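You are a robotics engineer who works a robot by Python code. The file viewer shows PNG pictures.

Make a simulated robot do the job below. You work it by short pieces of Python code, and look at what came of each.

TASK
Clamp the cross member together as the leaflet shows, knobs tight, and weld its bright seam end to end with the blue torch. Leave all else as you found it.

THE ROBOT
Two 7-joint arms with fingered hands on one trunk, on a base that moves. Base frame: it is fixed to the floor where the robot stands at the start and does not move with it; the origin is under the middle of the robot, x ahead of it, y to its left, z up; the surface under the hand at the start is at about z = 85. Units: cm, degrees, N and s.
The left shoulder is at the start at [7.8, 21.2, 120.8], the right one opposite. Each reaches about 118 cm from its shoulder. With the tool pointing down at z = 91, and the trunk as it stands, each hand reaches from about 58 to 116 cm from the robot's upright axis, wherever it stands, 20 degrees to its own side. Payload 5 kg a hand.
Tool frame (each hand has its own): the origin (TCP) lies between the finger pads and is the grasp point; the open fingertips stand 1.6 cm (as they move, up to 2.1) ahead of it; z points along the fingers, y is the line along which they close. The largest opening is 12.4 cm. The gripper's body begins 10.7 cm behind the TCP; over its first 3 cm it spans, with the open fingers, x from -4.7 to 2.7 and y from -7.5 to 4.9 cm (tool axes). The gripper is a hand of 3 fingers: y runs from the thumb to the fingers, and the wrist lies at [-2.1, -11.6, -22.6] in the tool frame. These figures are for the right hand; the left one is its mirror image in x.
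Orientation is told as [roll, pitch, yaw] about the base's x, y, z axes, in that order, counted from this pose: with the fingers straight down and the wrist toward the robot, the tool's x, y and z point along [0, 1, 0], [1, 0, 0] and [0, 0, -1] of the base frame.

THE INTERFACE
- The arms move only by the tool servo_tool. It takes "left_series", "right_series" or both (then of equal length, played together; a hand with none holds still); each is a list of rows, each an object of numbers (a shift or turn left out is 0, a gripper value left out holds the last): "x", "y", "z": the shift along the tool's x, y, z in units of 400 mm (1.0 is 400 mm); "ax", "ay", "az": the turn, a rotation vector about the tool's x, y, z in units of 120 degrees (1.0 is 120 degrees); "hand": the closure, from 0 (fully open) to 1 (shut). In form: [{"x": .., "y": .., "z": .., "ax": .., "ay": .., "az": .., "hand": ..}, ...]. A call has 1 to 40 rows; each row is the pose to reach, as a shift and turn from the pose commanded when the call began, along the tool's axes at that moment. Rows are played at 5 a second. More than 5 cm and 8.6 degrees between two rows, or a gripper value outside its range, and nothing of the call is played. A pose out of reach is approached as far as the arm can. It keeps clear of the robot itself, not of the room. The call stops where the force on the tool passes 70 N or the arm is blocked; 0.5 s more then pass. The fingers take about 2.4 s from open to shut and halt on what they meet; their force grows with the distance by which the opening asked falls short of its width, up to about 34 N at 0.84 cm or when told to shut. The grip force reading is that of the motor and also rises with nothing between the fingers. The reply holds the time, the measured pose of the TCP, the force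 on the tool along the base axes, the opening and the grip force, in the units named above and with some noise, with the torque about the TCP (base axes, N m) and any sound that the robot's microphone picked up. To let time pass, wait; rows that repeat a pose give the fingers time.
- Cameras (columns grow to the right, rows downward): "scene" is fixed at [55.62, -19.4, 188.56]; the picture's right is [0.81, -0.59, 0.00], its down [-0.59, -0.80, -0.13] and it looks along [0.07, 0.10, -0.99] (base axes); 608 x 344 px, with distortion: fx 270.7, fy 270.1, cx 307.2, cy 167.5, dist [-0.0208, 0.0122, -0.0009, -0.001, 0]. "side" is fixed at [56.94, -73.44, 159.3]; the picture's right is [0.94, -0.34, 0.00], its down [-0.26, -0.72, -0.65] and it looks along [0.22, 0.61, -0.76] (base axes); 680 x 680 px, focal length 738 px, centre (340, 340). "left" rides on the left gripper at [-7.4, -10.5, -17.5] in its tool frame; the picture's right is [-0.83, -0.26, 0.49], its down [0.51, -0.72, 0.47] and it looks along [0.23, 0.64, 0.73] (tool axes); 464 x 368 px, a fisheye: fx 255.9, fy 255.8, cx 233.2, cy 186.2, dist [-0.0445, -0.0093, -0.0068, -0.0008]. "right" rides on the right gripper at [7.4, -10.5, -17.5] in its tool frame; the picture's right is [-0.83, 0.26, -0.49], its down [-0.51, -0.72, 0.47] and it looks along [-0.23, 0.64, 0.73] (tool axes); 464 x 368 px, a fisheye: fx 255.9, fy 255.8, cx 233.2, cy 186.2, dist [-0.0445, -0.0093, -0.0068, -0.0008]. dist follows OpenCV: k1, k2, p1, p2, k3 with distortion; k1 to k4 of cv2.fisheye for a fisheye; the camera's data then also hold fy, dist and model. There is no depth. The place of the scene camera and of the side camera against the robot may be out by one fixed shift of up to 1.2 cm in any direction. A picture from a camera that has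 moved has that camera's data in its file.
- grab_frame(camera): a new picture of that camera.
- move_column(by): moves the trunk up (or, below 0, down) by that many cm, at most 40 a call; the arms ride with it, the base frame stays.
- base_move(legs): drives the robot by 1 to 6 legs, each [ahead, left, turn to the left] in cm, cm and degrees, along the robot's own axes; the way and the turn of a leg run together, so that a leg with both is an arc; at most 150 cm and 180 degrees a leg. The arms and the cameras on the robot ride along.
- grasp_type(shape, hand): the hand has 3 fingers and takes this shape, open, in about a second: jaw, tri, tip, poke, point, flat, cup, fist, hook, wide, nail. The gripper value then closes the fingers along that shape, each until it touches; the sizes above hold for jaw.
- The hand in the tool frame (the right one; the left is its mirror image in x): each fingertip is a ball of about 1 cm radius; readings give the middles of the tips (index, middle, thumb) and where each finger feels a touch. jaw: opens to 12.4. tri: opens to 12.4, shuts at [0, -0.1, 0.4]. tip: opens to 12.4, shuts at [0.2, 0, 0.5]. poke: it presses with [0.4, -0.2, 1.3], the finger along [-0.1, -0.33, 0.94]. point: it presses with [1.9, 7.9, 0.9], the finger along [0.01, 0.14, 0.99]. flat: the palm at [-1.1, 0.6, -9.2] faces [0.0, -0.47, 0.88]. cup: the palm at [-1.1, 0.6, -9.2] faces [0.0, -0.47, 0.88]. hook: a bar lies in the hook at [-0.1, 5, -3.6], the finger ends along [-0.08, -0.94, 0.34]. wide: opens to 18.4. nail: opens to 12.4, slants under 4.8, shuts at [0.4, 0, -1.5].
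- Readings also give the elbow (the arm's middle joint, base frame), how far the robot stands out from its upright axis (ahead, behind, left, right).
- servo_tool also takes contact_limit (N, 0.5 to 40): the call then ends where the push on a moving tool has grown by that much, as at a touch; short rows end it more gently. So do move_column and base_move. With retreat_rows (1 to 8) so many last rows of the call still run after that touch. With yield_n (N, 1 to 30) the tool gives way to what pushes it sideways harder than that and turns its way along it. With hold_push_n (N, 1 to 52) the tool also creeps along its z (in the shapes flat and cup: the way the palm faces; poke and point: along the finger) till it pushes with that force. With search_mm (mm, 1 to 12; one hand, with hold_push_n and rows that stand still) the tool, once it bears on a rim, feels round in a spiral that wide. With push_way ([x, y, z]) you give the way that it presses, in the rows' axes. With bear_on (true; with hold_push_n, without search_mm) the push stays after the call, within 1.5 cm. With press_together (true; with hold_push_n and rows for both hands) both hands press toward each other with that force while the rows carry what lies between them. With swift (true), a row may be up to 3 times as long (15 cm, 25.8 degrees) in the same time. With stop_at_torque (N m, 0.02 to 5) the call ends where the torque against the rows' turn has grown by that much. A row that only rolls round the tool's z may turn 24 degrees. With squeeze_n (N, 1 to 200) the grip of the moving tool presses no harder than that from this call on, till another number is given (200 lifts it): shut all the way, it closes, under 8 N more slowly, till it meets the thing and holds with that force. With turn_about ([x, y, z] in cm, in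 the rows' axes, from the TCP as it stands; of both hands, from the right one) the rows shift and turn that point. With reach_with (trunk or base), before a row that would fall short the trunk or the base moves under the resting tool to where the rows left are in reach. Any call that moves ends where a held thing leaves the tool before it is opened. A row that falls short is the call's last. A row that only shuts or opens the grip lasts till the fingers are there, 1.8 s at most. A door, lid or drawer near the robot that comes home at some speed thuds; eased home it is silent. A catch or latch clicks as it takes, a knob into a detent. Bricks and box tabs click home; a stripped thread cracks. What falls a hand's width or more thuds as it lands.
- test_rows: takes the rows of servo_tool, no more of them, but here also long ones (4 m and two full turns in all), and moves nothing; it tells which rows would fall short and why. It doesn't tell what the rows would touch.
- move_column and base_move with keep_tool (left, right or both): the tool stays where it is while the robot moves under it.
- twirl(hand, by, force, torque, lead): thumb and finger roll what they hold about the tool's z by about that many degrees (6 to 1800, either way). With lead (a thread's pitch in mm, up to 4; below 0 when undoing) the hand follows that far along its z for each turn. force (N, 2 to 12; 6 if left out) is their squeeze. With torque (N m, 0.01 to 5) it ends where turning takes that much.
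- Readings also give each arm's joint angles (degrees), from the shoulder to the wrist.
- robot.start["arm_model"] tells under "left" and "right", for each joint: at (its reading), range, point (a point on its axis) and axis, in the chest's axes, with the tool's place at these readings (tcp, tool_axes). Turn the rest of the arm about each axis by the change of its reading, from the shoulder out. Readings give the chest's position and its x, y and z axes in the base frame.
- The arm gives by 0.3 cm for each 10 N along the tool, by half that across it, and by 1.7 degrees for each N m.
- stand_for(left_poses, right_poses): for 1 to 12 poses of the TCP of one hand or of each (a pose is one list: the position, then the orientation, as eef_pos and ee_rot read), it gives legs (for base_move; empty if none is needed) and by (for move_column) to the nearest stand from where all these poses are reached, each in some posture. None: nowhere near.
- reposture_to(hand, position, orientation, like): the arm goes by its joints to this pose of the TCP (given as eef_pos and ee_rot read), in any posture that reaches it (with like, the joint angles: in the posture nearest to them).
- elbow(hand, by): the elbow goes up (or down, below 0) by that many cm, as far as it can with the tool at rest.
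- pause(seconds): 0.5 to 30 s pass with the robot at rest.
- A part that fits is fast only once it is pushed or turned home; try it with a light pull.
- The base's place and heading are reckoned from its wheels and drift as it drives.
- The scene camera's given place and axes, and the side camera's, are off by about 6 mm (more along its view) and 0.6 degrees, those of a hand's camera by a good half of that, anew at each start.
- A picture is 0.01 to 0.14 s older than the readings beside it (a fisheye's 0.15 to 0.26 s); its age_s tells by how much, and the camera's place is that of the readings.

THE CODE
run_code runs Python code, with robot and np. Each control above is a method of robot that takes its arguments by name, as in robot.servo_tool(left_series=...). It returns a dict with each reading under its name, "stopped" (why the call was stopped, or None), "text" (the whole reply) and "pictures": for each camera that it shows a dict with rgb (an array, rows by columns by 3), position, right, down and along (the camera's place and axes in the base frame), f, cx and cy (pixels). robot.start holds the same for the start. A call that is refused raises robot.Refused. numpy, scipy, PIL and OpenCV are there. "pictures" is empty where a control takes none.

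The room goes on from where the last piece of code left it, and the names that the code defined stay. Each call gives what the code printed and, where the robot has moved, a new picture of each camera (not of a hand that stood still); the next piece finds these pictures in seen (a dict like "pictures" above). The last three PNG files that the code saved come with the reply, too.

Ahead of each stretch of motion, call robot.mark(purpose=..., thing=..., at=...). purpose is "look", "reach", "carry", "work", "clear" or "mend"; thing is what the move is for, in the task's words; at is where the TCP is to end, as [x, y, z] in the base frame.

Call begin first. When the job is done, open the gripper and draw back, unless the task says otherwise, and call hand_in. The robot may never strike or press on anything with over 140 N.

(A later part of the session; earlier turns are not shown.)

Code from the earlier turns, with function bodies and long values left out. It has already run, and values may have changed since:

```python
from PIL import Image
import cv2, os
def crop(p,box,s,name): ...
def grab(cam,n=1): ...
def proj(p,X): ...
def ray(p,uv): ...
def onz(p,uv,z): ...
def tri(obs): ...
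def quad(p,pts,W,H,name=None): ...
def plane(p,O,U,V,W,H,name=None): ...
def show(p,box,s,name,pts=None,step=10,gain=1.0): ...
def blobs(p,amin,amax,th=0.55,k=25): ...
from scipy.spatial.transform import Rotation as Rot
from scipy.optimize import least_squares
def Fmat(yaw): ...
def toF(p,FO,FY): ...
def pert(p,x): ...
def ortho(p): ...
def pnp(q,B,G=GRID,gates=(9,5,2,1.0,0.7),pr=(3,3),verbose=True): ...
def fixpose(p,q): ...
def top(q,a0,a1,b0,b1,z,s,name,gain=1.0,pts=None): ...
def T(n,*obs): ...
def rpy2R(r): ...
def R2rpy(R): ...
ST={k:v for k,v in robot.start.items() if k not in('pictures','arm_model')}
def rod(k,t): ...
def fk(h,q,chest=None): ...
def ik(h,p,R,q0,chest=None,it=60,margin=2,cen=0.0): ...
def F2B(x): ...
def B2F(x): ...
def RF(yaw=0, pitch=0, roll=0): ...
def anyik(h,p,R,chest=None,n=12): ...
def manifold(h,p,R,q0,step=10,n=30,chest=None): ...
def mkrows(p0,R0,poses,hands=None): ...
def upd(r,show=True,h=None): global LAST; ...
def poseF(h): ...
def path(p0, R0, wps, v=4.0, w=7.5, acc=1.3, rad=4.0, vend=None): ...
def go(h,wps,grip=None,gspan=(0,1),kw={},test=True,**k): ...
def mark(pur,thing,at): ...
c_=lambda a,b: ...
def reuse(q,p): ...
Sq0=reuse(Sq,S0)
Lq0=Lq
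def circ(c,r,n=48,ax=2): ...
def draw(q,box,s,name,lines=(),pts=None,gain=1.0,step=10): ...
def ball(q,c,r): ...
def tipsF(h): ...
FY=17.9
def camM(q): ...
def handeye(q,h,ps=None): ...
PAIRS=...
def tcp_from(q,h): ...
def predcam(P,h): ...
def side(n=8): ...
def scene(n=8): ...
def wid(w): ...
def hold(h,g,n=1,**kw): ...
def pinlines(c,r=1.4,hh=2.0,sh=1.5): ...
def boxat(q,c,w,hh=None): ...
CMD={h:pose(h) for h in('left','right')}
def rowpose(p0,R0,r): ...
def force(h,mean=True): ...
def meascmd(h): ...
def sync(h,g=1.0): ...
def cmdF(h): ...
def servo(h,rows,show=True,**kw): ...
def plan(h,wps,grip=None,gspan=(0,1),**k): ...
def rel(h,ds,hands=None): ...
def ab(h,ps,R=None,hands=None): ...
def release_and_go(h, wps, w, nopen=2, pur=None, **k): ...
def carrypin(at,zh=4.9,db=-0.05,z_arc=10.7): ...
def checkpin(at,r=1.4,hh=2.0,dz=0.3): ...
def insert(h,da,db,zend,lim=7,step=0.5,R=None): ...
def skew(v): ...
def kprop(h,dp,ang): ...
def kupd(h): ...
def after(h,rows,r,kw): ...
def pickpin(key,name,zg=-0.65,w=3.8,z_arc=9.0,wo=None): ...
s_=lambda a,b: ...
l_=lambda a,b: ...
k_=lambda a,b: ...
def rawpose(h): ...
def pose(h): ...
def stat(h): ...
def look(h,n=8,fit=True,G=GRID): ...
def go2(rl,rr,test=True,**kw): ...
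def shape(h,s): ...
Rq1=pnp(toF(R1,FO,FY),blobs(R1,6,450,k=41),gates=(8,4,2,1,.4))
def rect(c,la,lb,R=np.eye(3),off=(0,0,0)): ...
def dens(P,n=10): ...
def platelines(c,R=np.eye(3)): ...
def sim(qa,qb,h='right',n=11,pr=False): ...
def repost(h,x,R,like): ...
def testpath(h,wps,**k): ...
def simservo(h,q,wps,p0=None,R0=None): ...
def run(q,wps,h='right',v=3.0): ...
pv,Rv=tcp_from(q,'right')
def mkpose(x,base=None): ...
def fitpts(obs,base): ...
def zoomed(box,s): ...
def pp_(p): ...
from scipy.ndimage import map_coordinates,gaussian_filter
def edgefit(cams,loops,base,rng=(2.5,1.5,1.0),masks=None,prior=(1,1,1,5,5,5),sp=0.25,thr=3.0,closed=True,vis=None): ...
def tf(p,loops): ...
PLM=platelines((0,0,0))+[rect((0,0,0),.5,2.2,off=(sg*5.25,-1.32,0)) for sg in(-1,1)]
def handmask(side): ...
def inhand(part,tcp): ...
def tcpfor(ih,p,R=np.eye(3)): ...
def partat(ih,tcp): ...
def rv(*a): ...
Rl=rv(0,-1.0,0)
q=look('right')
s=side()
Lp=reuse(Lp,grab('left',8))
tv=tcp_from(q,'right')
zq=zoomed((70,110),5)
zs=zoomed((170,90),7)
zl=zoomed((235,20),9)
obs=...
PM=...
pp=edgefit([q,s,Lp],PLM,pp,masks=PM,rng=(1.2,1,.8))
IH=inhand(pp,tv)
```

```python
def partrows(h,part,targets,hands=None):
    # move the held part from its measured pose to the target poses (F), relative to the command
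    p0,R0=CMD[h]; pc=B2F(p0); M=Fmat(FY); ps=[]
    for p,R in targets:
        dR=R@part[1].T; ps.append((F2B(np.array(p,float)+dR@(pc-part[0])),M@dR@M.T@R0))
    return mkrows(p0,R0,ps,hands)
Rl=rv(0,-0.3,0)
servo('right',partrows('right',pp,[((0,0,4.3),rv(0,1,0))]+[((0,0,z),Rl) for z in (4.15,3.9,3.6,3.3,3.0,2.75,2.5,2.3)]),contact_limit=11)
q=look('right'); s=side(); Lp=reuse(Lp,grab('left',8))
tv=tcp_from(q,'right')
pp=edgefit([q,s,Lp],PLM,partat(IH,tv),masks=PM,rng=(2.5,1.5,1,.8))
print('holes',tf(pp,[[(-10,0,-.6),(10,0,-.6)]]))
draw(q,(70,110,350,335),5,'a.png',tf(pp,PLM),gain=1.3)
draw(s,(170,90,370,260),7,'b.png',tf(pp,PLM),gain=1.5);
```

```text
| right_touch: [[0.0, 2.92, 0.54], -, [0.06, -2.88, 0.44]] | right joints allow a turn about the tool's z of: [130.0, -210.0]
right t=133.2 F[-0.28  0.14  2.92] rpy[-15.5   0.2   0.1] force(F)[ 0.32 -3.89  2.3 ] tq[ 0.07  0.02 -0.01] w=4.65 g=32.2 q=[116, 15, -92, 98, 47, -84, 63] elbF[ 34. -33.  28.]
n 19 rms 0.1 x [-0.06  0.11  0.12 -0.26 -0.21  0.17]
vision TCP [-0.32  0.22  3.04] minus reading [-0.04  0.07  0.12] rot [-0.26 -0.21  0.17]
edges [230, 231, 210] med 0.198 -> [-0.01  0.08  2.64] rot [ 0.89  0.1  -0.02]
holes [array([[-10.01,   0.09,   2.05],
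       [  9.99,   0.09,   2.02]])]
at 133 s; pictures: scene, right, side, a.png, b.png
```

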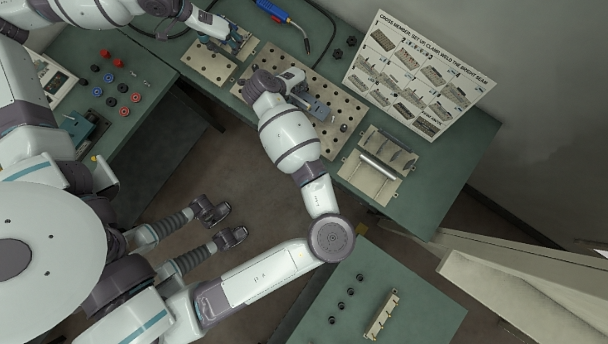

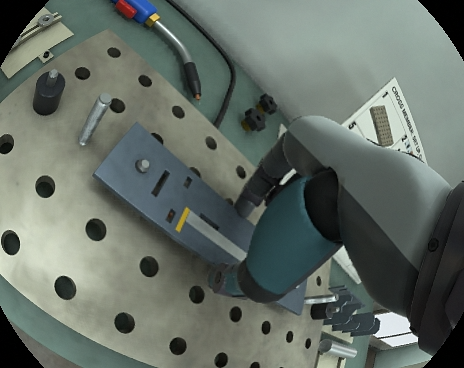

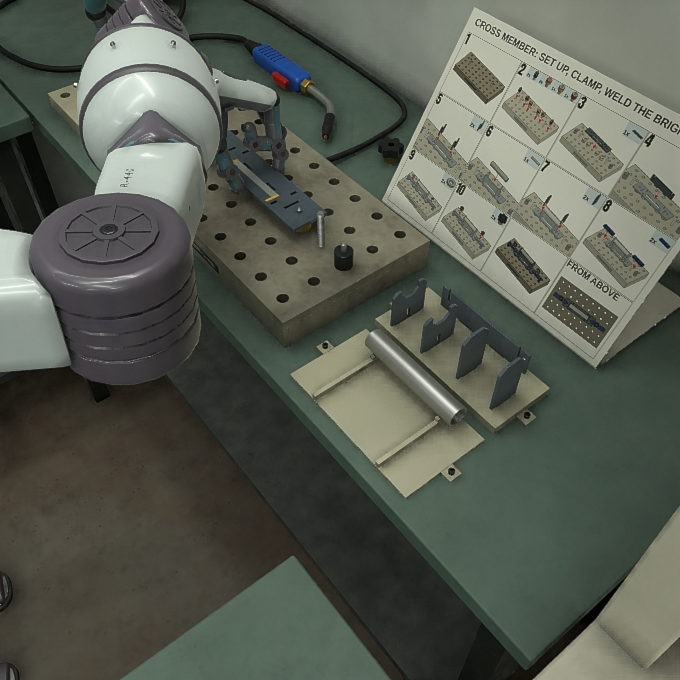

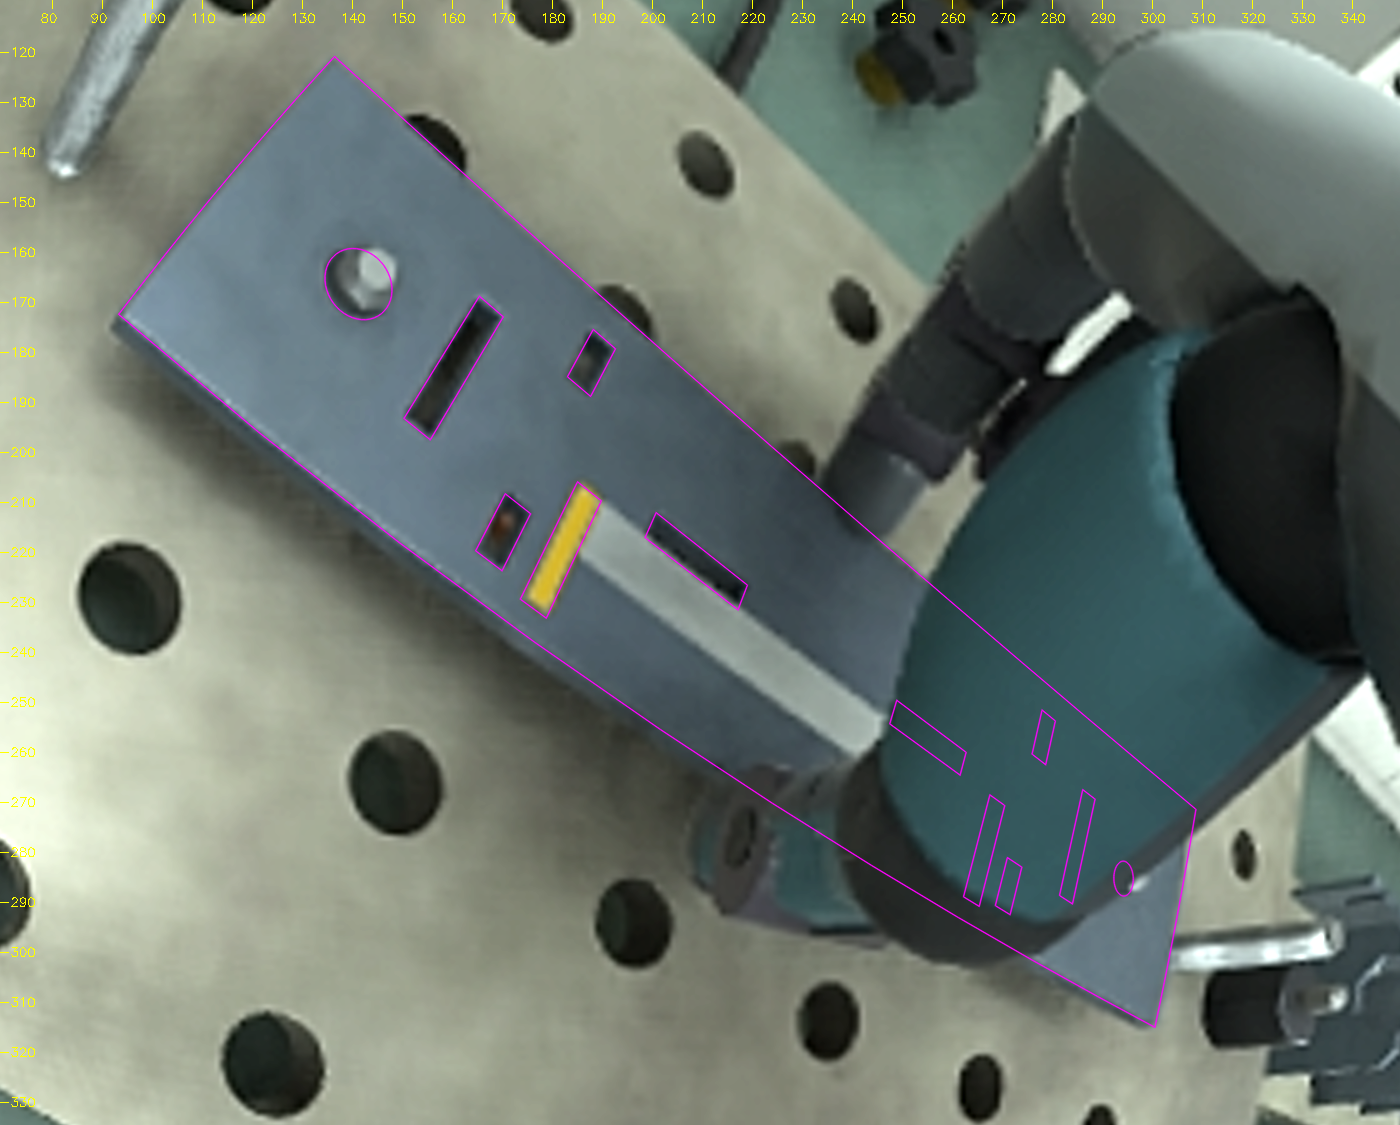

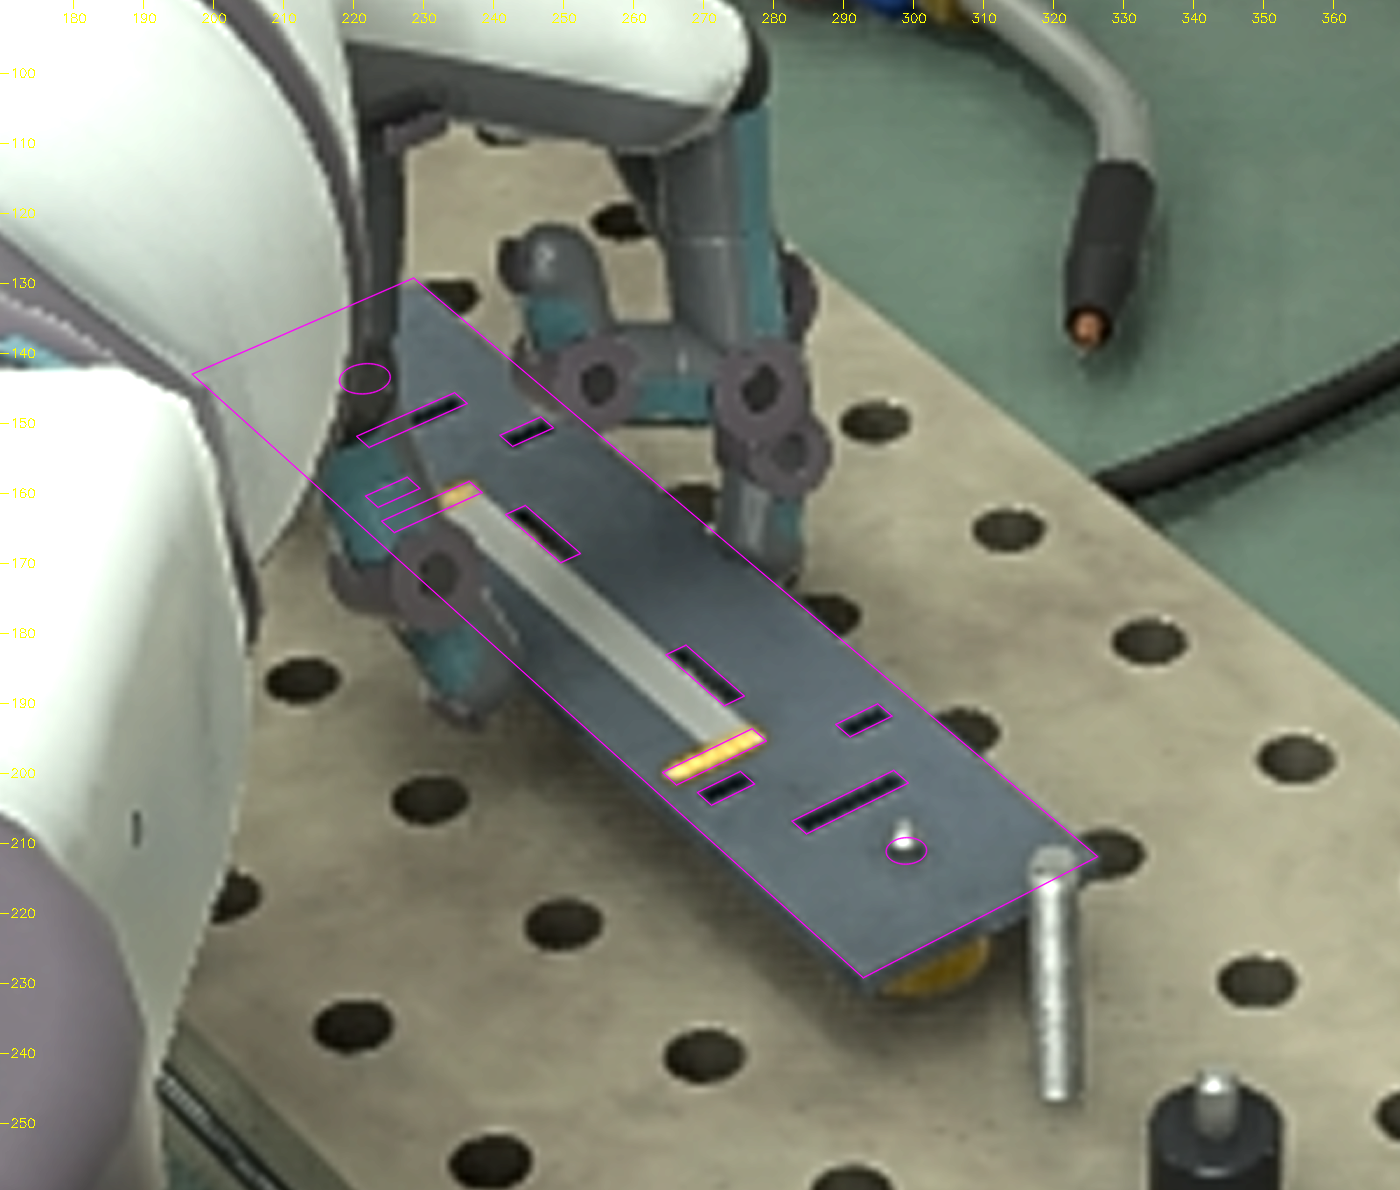

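```python
def elev(q,ax,c,u0,u1,z0,z1,s,gain=1.6,lines=()):
    W=int((u1-u0)*s);H=int((z1-z0)*s)
    O=np.array([c,u0,z1]) if ax=='a' else np.array([u0,c,z1]); U=np.array([0,u1-u0,0]) if ax=='a' else np.array([u1-u0,0,0])
    im=plane(q,O,U,np.array([0,0,z0-z1]),W,H); im=np.clip(im.astype(float)*gain,0,255).astype(np.uint8).copy()
    for a in range(int(np.ceil(u0)),int(u1)+1):
        u=int((a-u0)*s); cv2.line(im,(u,0),(u,8),(255,255,0),1); cv2.putText(im,str(a),(u-8,22),0,0.42,(255,255,0),1)
    for b in range(int(np.ceil(z0)),int(z1)+1):
        v=int((z1-b)*s); cv2.line(im,(0,v),(8,v),(255,255,0),1); cv2.putText(im,str(b),(10,v+4),0,0.42,(255,255,0),1)
    for l in lines:
        l=np.array(l); uv=np.c_[(l[:,1 if ax=='a' else 0]-u0)*s,(z1-l[:,2])*s]
        cv2.polylines(im,[np.round(uv*16).astype(np.int32)],True,(255,0,255),1,cv2.LINE_AA,4)
    return im
def save(im,n): Image.fromarray(im).save(n)
Lk=PAIRS['left'][10][0]; print(Lk['position'])
save(np.vstack([elev(c,'b',7.85,29,49,-5,1.5,60) for c in(Sq0,Lk,Rq1)]),'a.png')
save(np.vstack([np.hstack([elev(Sq0,'a',a+.2,-1,7.5,-5,3,48) for a in(29.85,35.65,41.45,47.25)]),np.hstack([elev(Lq0,'a',a-.2,-1,7.5,-5,3,48) for a in(29.85,35.65,41.45,47.25)]),np.hstack([elev(Lk,'a',a-.2,-1,7.5,-5,3,48) for a in(29.85,35.65,41.45,47.25)])]),'b.png')
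```

```text
[ 27.37 -10.82  22.88]
at 133 s; pictures: a.png, b.png
```

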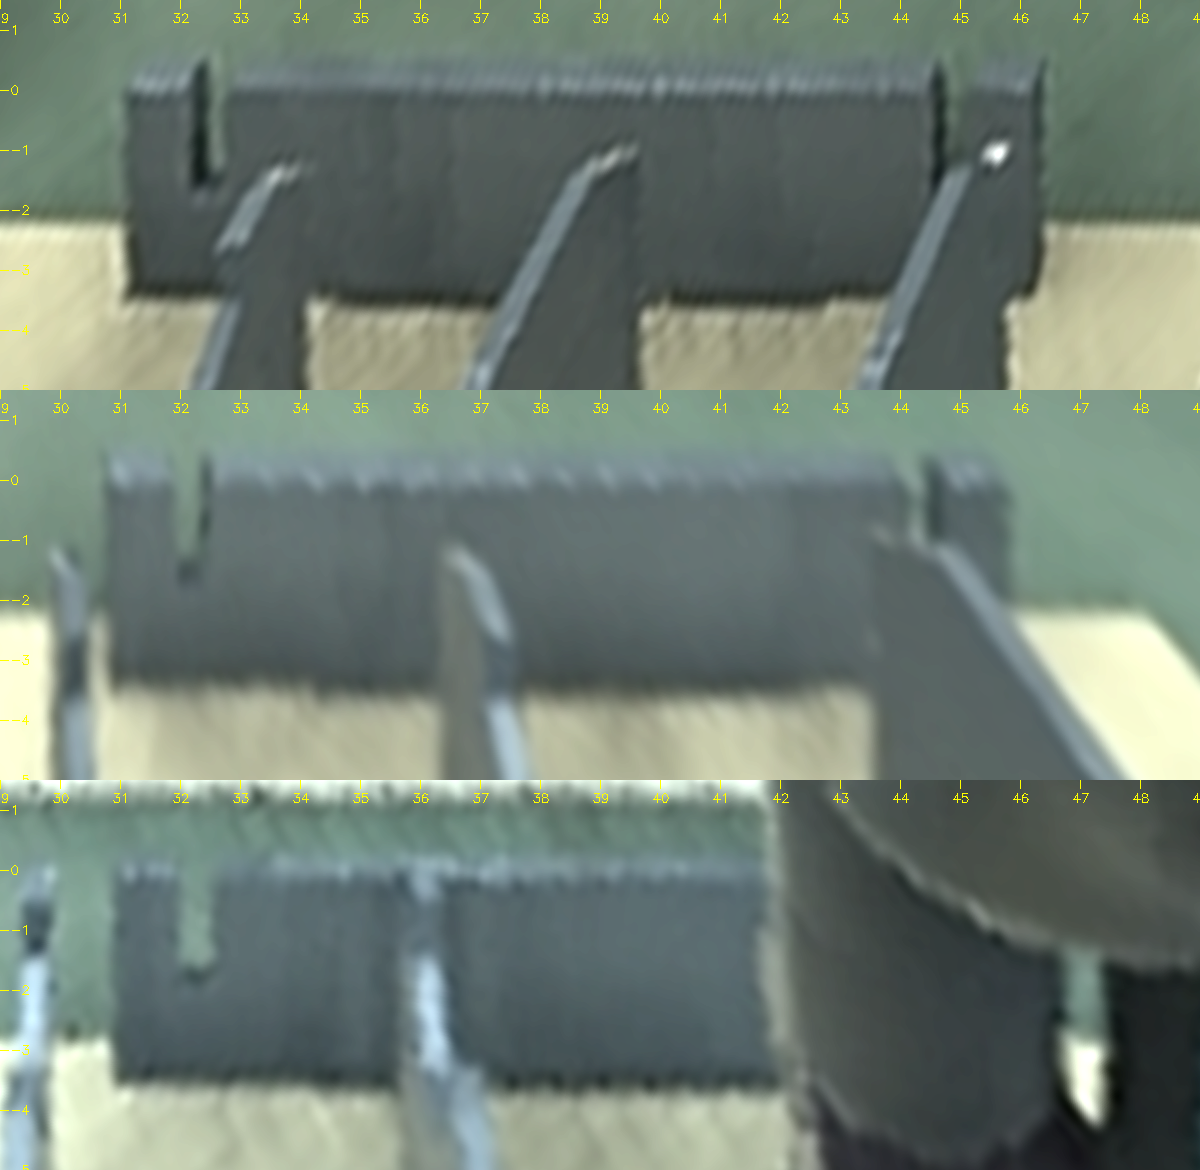

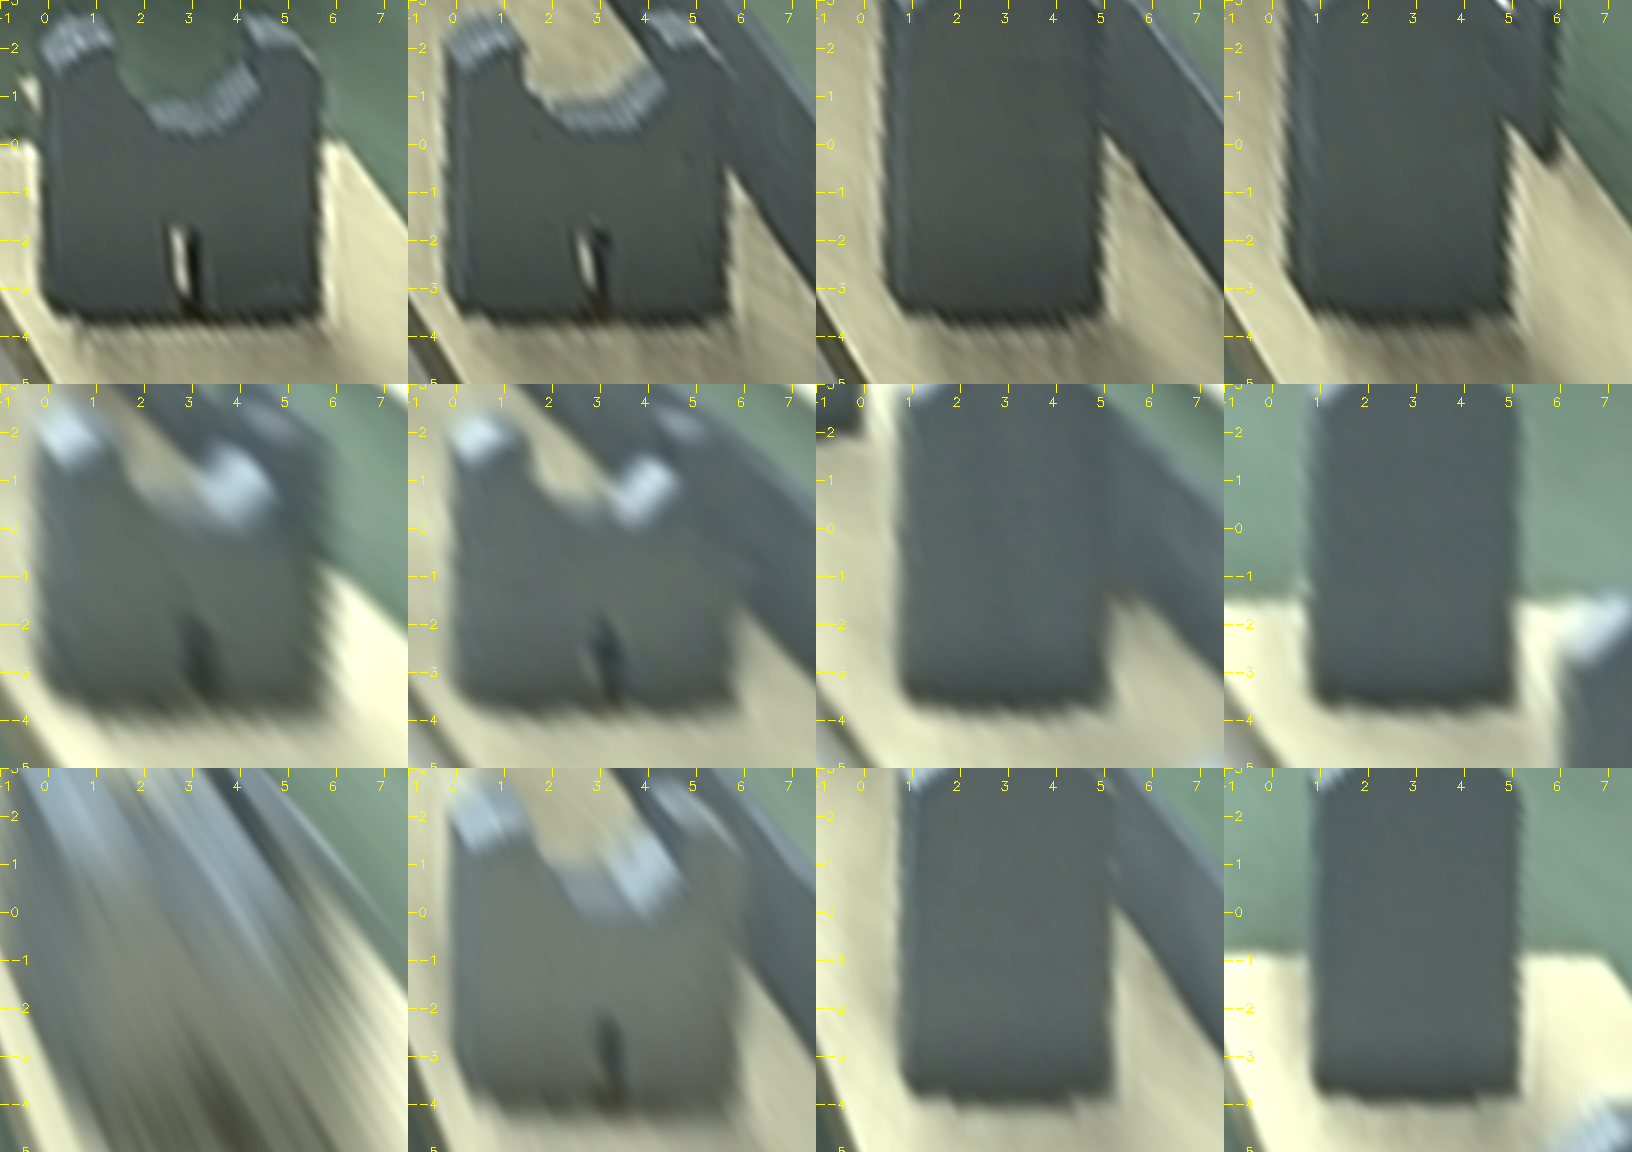

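```python
mark('clear','base plate',(0,0,9))
hold('right',wid(7.2),2,show=False)
p=cmdF('right')
mark('reach','web plate',(38.47,8.3,-1.0))
go('right',[((p[0],p[1],10),RF(0,0,-8)),((36,6,11),RF(0)),((38.47,7.5,8.5),RF(0))],acc=1.0,rad=4)
shape('right','tri')
q=look('right'); s=side(16); Lp=reuse(Lp,grab('left',8))
PLATE=edgefit([s,Lp],PLM,(np.array([0,0,2.6]),np.eye(3)),rng=(1.5,1,.8))
def webm():
    o=[(-7.5,0),(7.5,0),(7.5,3.4),(6.46,3.4),(6.46,1.7),(5.94,1.7),(5.94,3.4),(-5.94,3.4),(-5.94,1.7),(-6.46,1.7),(-6.46,3.4),(-7.5,3.4)]
    return o
def slab(o,ax,t=0.4,which=(-1,1)):
    return [np.array([(u,sg*t/2,z) if ax=='b' else (sg*t/2,u,z) for u,z in o]) for sg in which]
WEB=(np.array([38.47,8.37,-3.8]),np.eye(3))
draw(q,boxat(q,(38.5,5,-1),110,80),6.5,'a.png',tf(WEB,slab(webm(),'b')),gain=1.4)
draw(Sq0,(420,270,560,400),9,'b.png',tf(WEB,slab(webm(),'b')),gain=1.6)
draw(s,(170,110,370,260),7,'c.png',tf(PLATE,PLM),gain=1.5);
```

```text
cmd-meas gap [-0.06  0.06  0.32]
  | right joints allow a turn about the tool's z of: [140.0, -80.0]
right t=139.7 F[38.43  7.36  8.11] rpy[-0.2  0.   0.3] force(F)[ 1.04 -0.02 -0.8 ] tq[ 0.01 -0.01 -0.01] w=7.26 g=0.1 q=[113, 40, -79, 76, 72, -60, 19] elbF[ 50. -47.  27.]
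cmd-meas gap [-0.04 -0.14 -0.39]
right t=140.6 F[38.42  7.35  8.14] rpy[-0.2 -0.1  0.3] force(F)[-0.82  0.06  0.4 ] tq[-0.    0.03  0.02] w=11.58 g=0.0 q=[113, 40, -79, 76, 72, -60, 19] elbF[ 50. -47.  27.]
[[1.25, 6.84, 0.42], [-1.34, 6.45, 0.58], [-0.03, -7.2, 0.14]]
n 7 rms 0.05 x [ 0.06  0.26  0.1  -0.23 -0.15  0.12]
vision TCP [38.5   7.56  8.22] minus reading [0.08 0.21 0.08] rot [-0.23 -0.15  0.12]
edges [347, 414] med 0.201 -> [0.   0.03 2.63] rot [ 1.18  0.06 -0.  ]
at 153 s; pictures: scene, right, side, a.png, b.png, c.png
```

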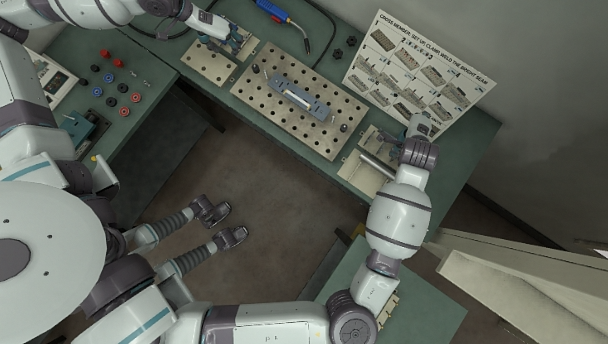

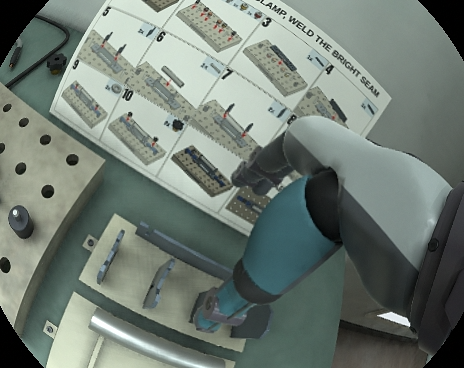

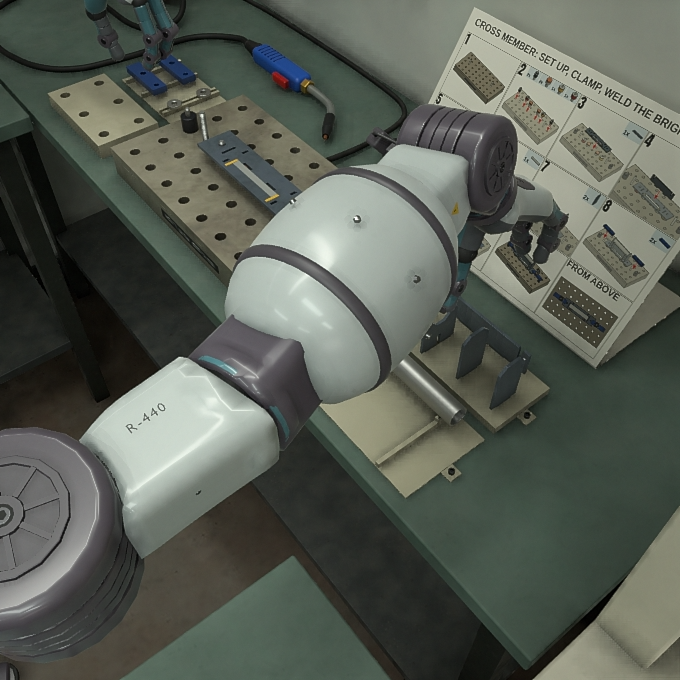

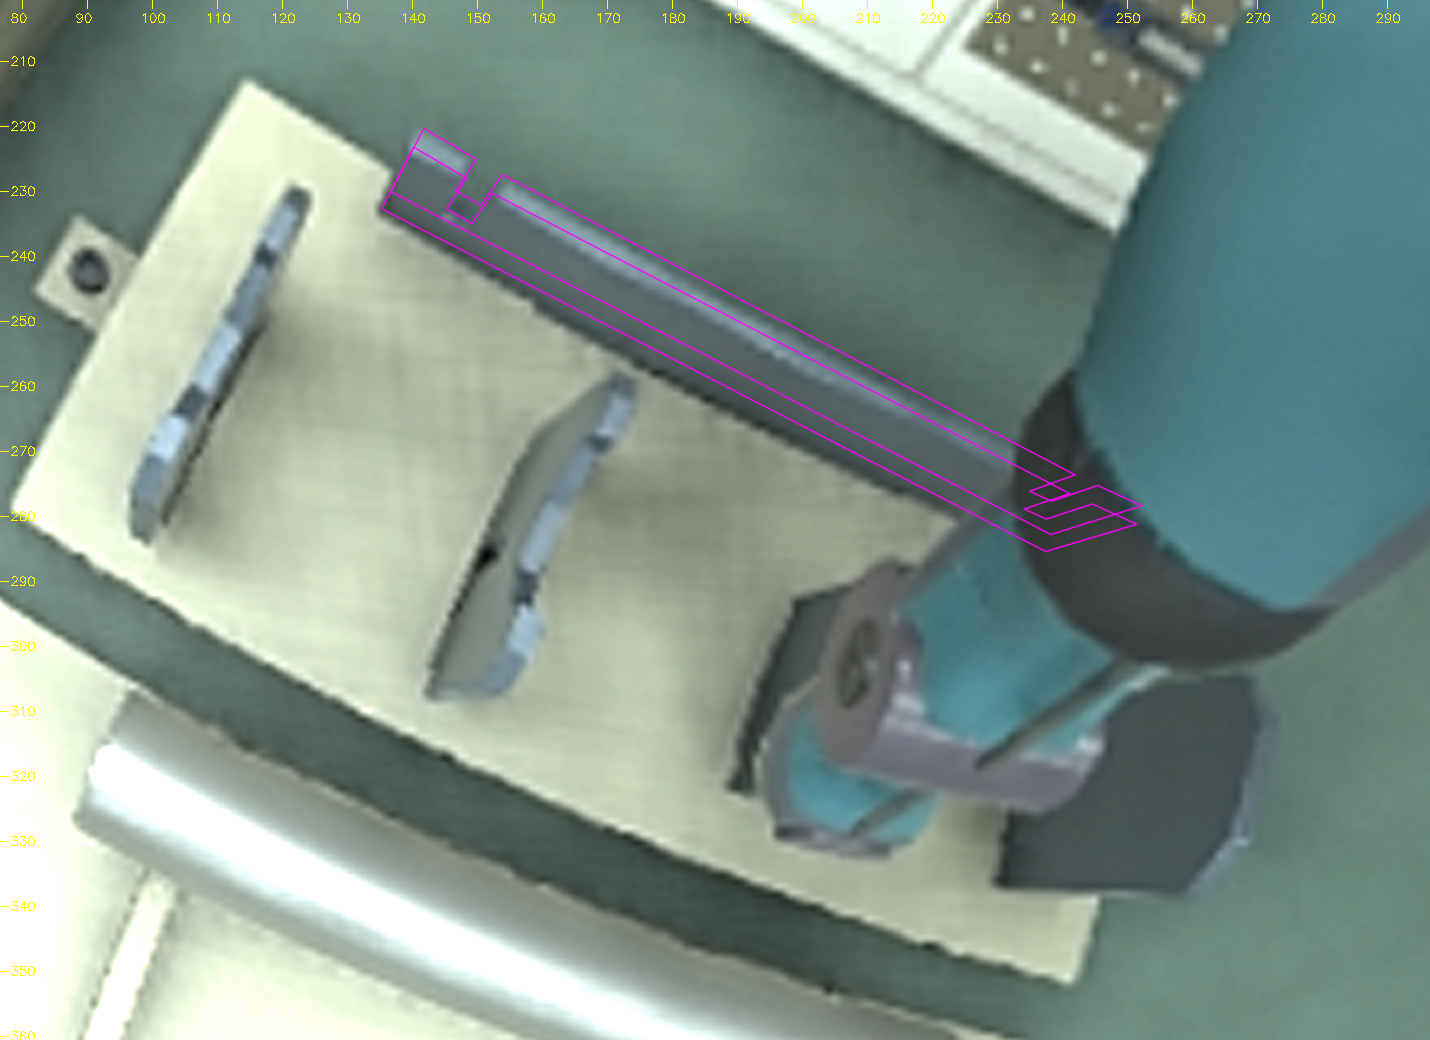

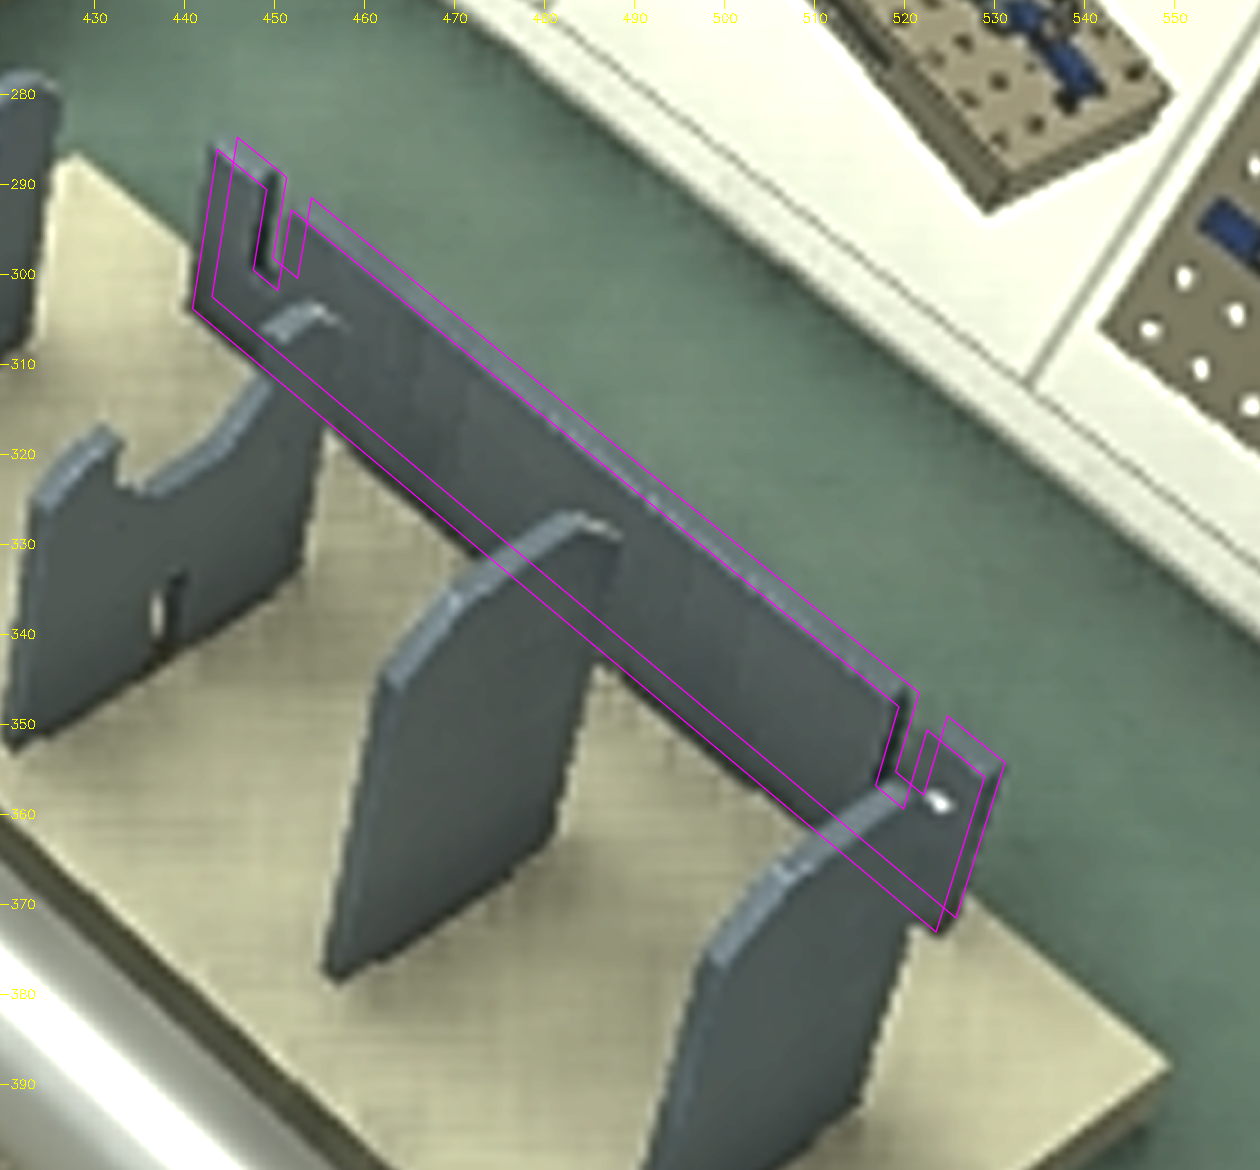

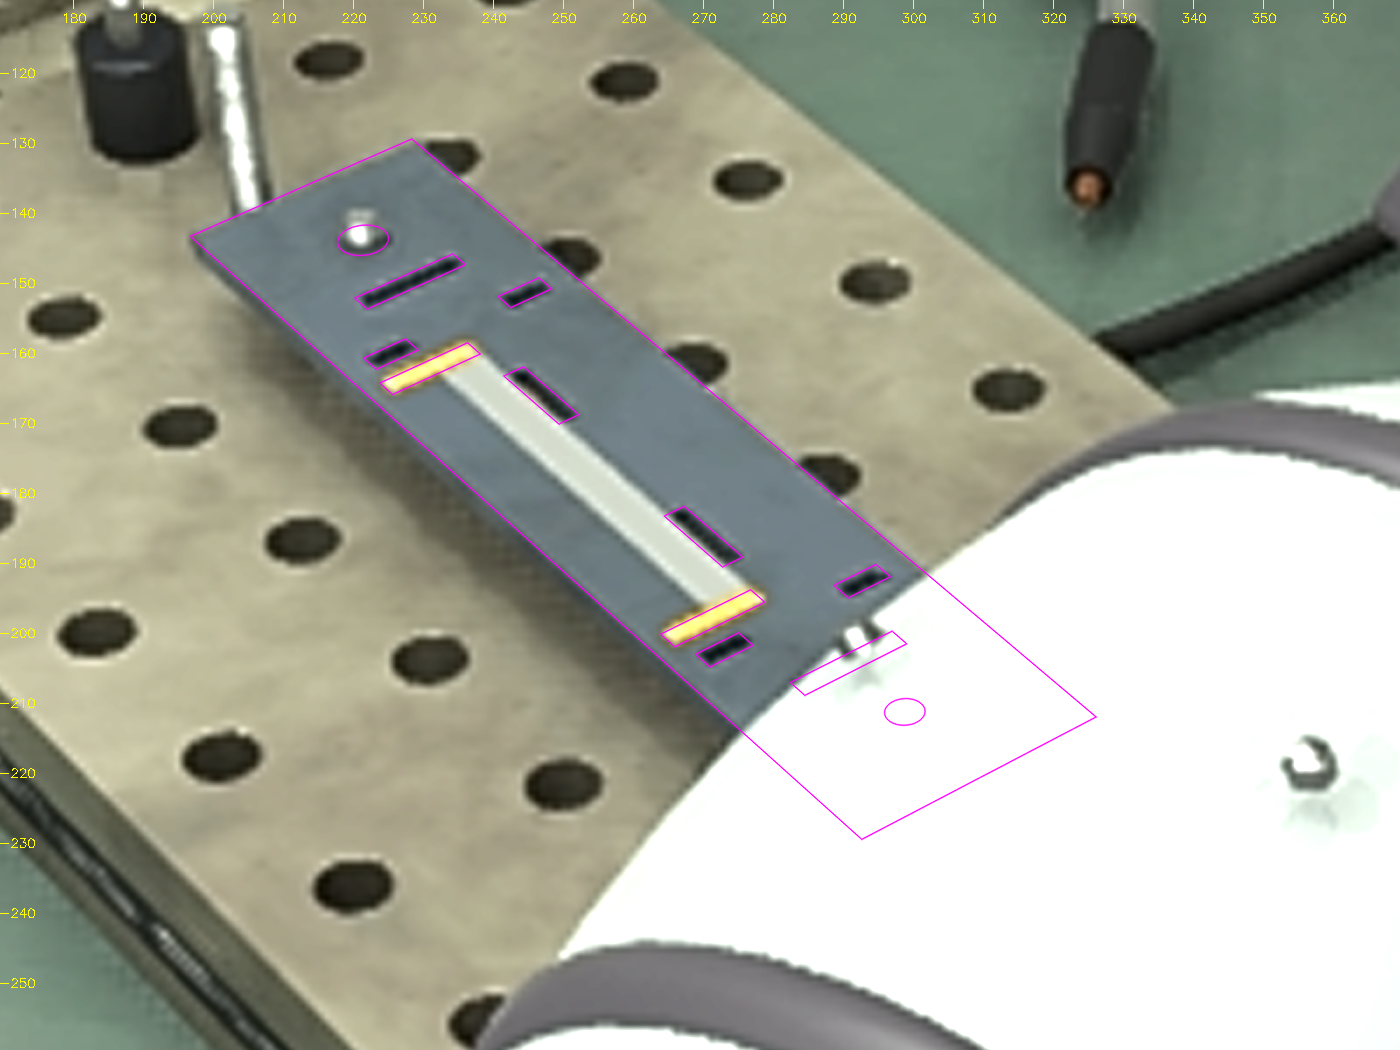

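```python
WEB=(np.array([38.46,8.32,-3.8]),np.eye(3))
go('right',[((38.42,8.15,4.5),RF(0)),((38.42,8.15,-1.1),RF(0))],grip=wid(2.4),gspan=(0,.75),v=1.2,acc=.7)
assert np.linalg.norm(force('right'))<4
servo('right',[{'hand':1.0}]*3,squeeze_n=25)
print(ST['right_fingertips'])
q=look('right',fit=False)
draw(q,boxat(q,(36,6,-1),110,80),6.5,'a.png',tf(WEB,slab(webm(),'b')),gain=1.4);
```

```text
| right joints allow a turn about the tool's z of: [130.0, -70.0]
right t=157.1 F[38.29  8.04 -1.23] rpy[ 0.1  0.  -0.1] force(F)[-0.25  0.19 -0.2 ] tq[-0.01  0.01 -0.02] w=2.5 g=0.1 q=[107, 39, -81, 73, 69, -54, 20] elbF[ 49. -47.  23.]
  | left_mean force: [-0.08, -0.18, -0.07] | right_mean force: [0.75, -0.15, 0.18] | right_touch: [[1.38, 0.21, 0.49], [-1.27, 0.09, 0.43], [0.16, -0.26, 0.3]] | right joints allow a turn about the tool's z of: [130.0, -70.0]
right t=158.9 F[38.45  8.11 -1.33] rpy[ 0.1  0.  -0.1] force(F)[0.37 0.67 0.18] tq[ 0.06 -0.08 -0.06] w=0.0 g=24.7 q=[107, 39, -81, 73, 69, -53, 20] elbF[ 49. -47.  23.]
[[1.44, 0.72, 0.52], [-1.24, 0.85, 0.54], [0.08, -1.06, 0.37]]
at 159 s; pictures: scene, right, side, a.png
```

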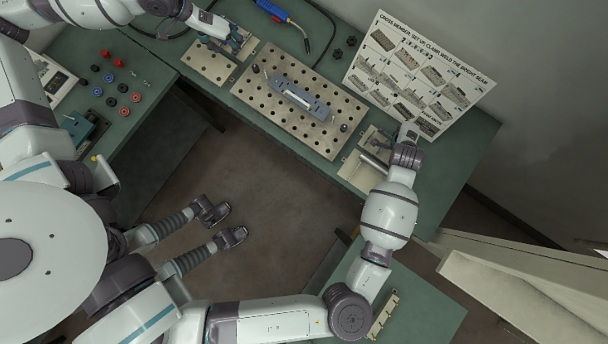

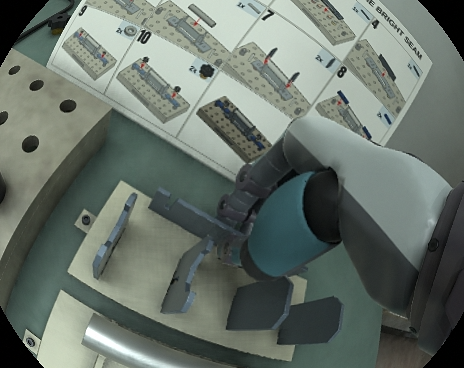

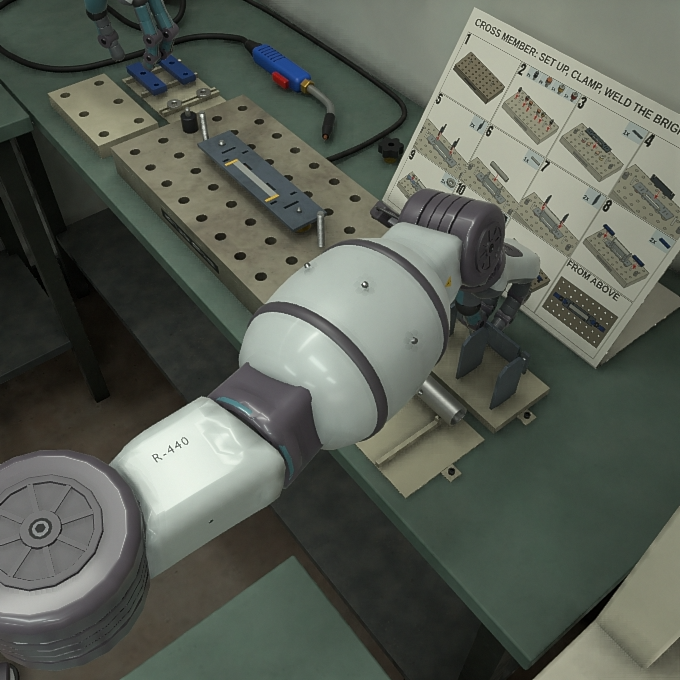

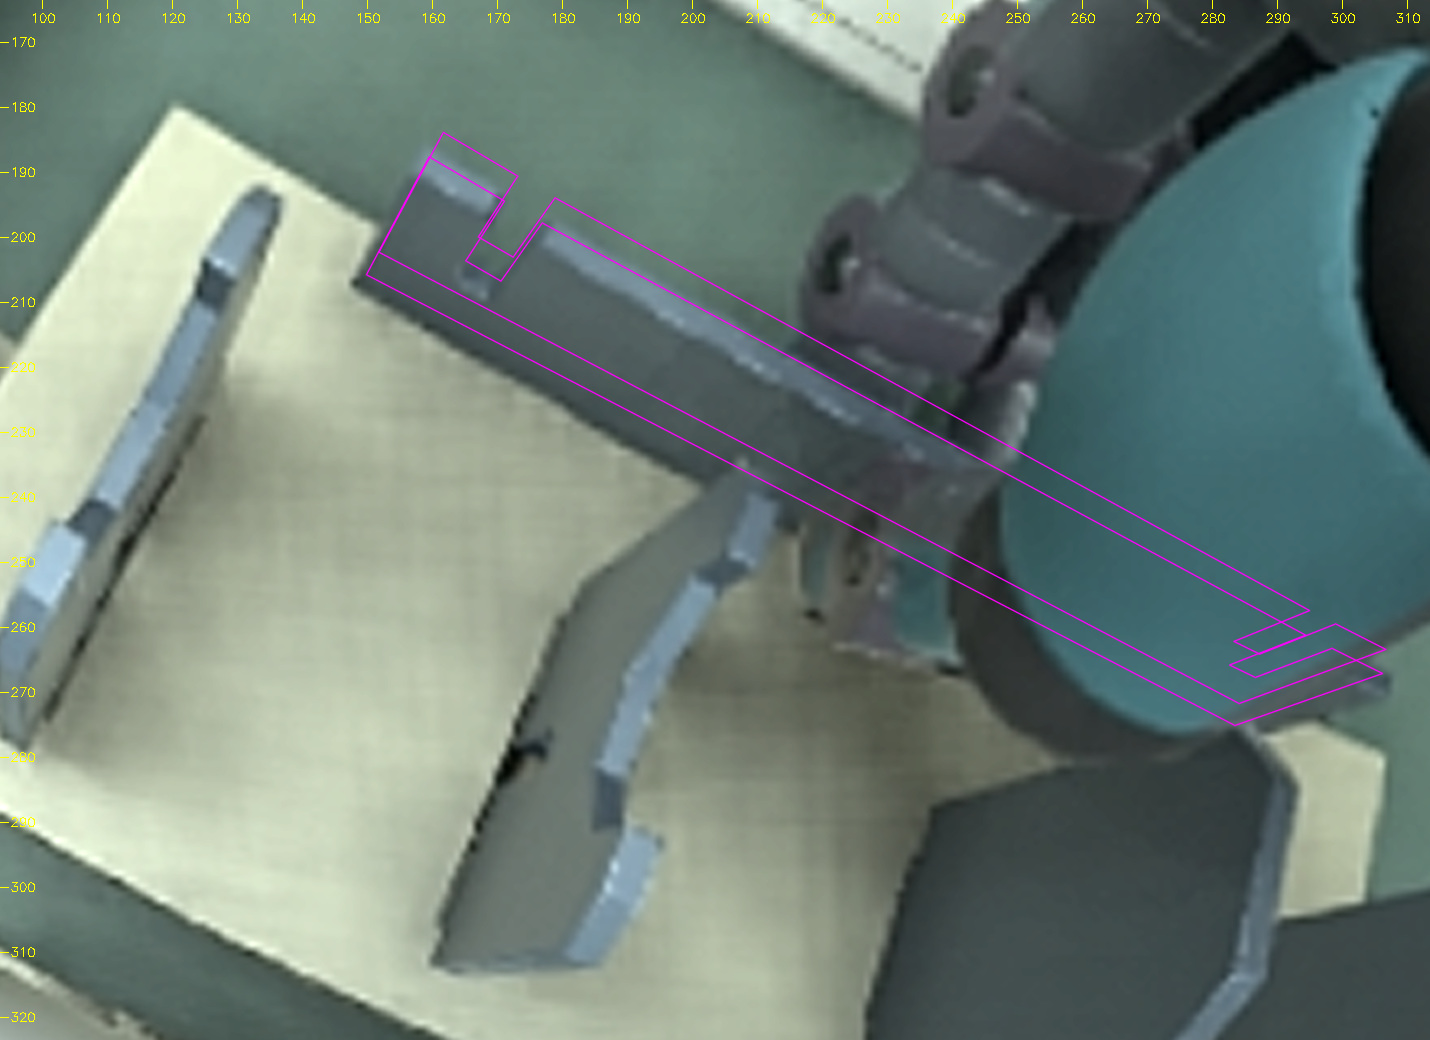

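```python
p=cmdF('right')
IH=inhand(WEB,(p+[0,.2,.1],Fmat(FY).T@RF(0)))
mark('carry','web plate',(0,0,5.2))
go('right',[((p[0],p[1]+.05,11),RF(0)),((14,2,12),RF(0)),((0,0,10.5),RF(0)),((0,0,6.7),RF(0))],acc=0.7,v=4,rad=4.5)
q=look('right'); s=side(); Lp=reuse(Lp,grab('left',8))
tv=tcp_from(q,'right')
wp=partat(IH,tv); WM=slab(webm(),'b')
draw(q,(120,150,320,310),7,'a.png',tf(wp,WM),gain=1.4)
draw(s,(190,100,330,230),10,'b.png',tf(wp,WM),gain=1.6)
draw(Lp,(240,20,320,130),11,'c.png',tf(wp,WM),gain=1.6);
```

```text
| right_touch: [[1.21, 0.09, 0.47], [-1.33, 0.14, 0.47], [0.01, -0.31, 0.25]] | right joints allow a turn about the tool's z of: [130.0, -210.0]
right t=163.1 F[0.04 0.07 6.65] rpy[ 0.1  0.1 -0.1] force(F)[ 0.69  0.51 -2.2 ] tq[-0.    0.02  0.02] w=0.0 g=24.8 q=[115, 22, -85, 101, 53, -76, 64] elbF[ 39. -36.  27.]
n 21 rms 0.09 x [ 0.03  0.19  0.18 -0.17 -0.25  0.18]
vision TCP [0.11 0.23 6.83] minus reading [0.07 0.16 0.18] rot [-0.17 -0.25  0.18]
at 163 s; pictures: scene, right, side, a.png, b.png, c.png
```

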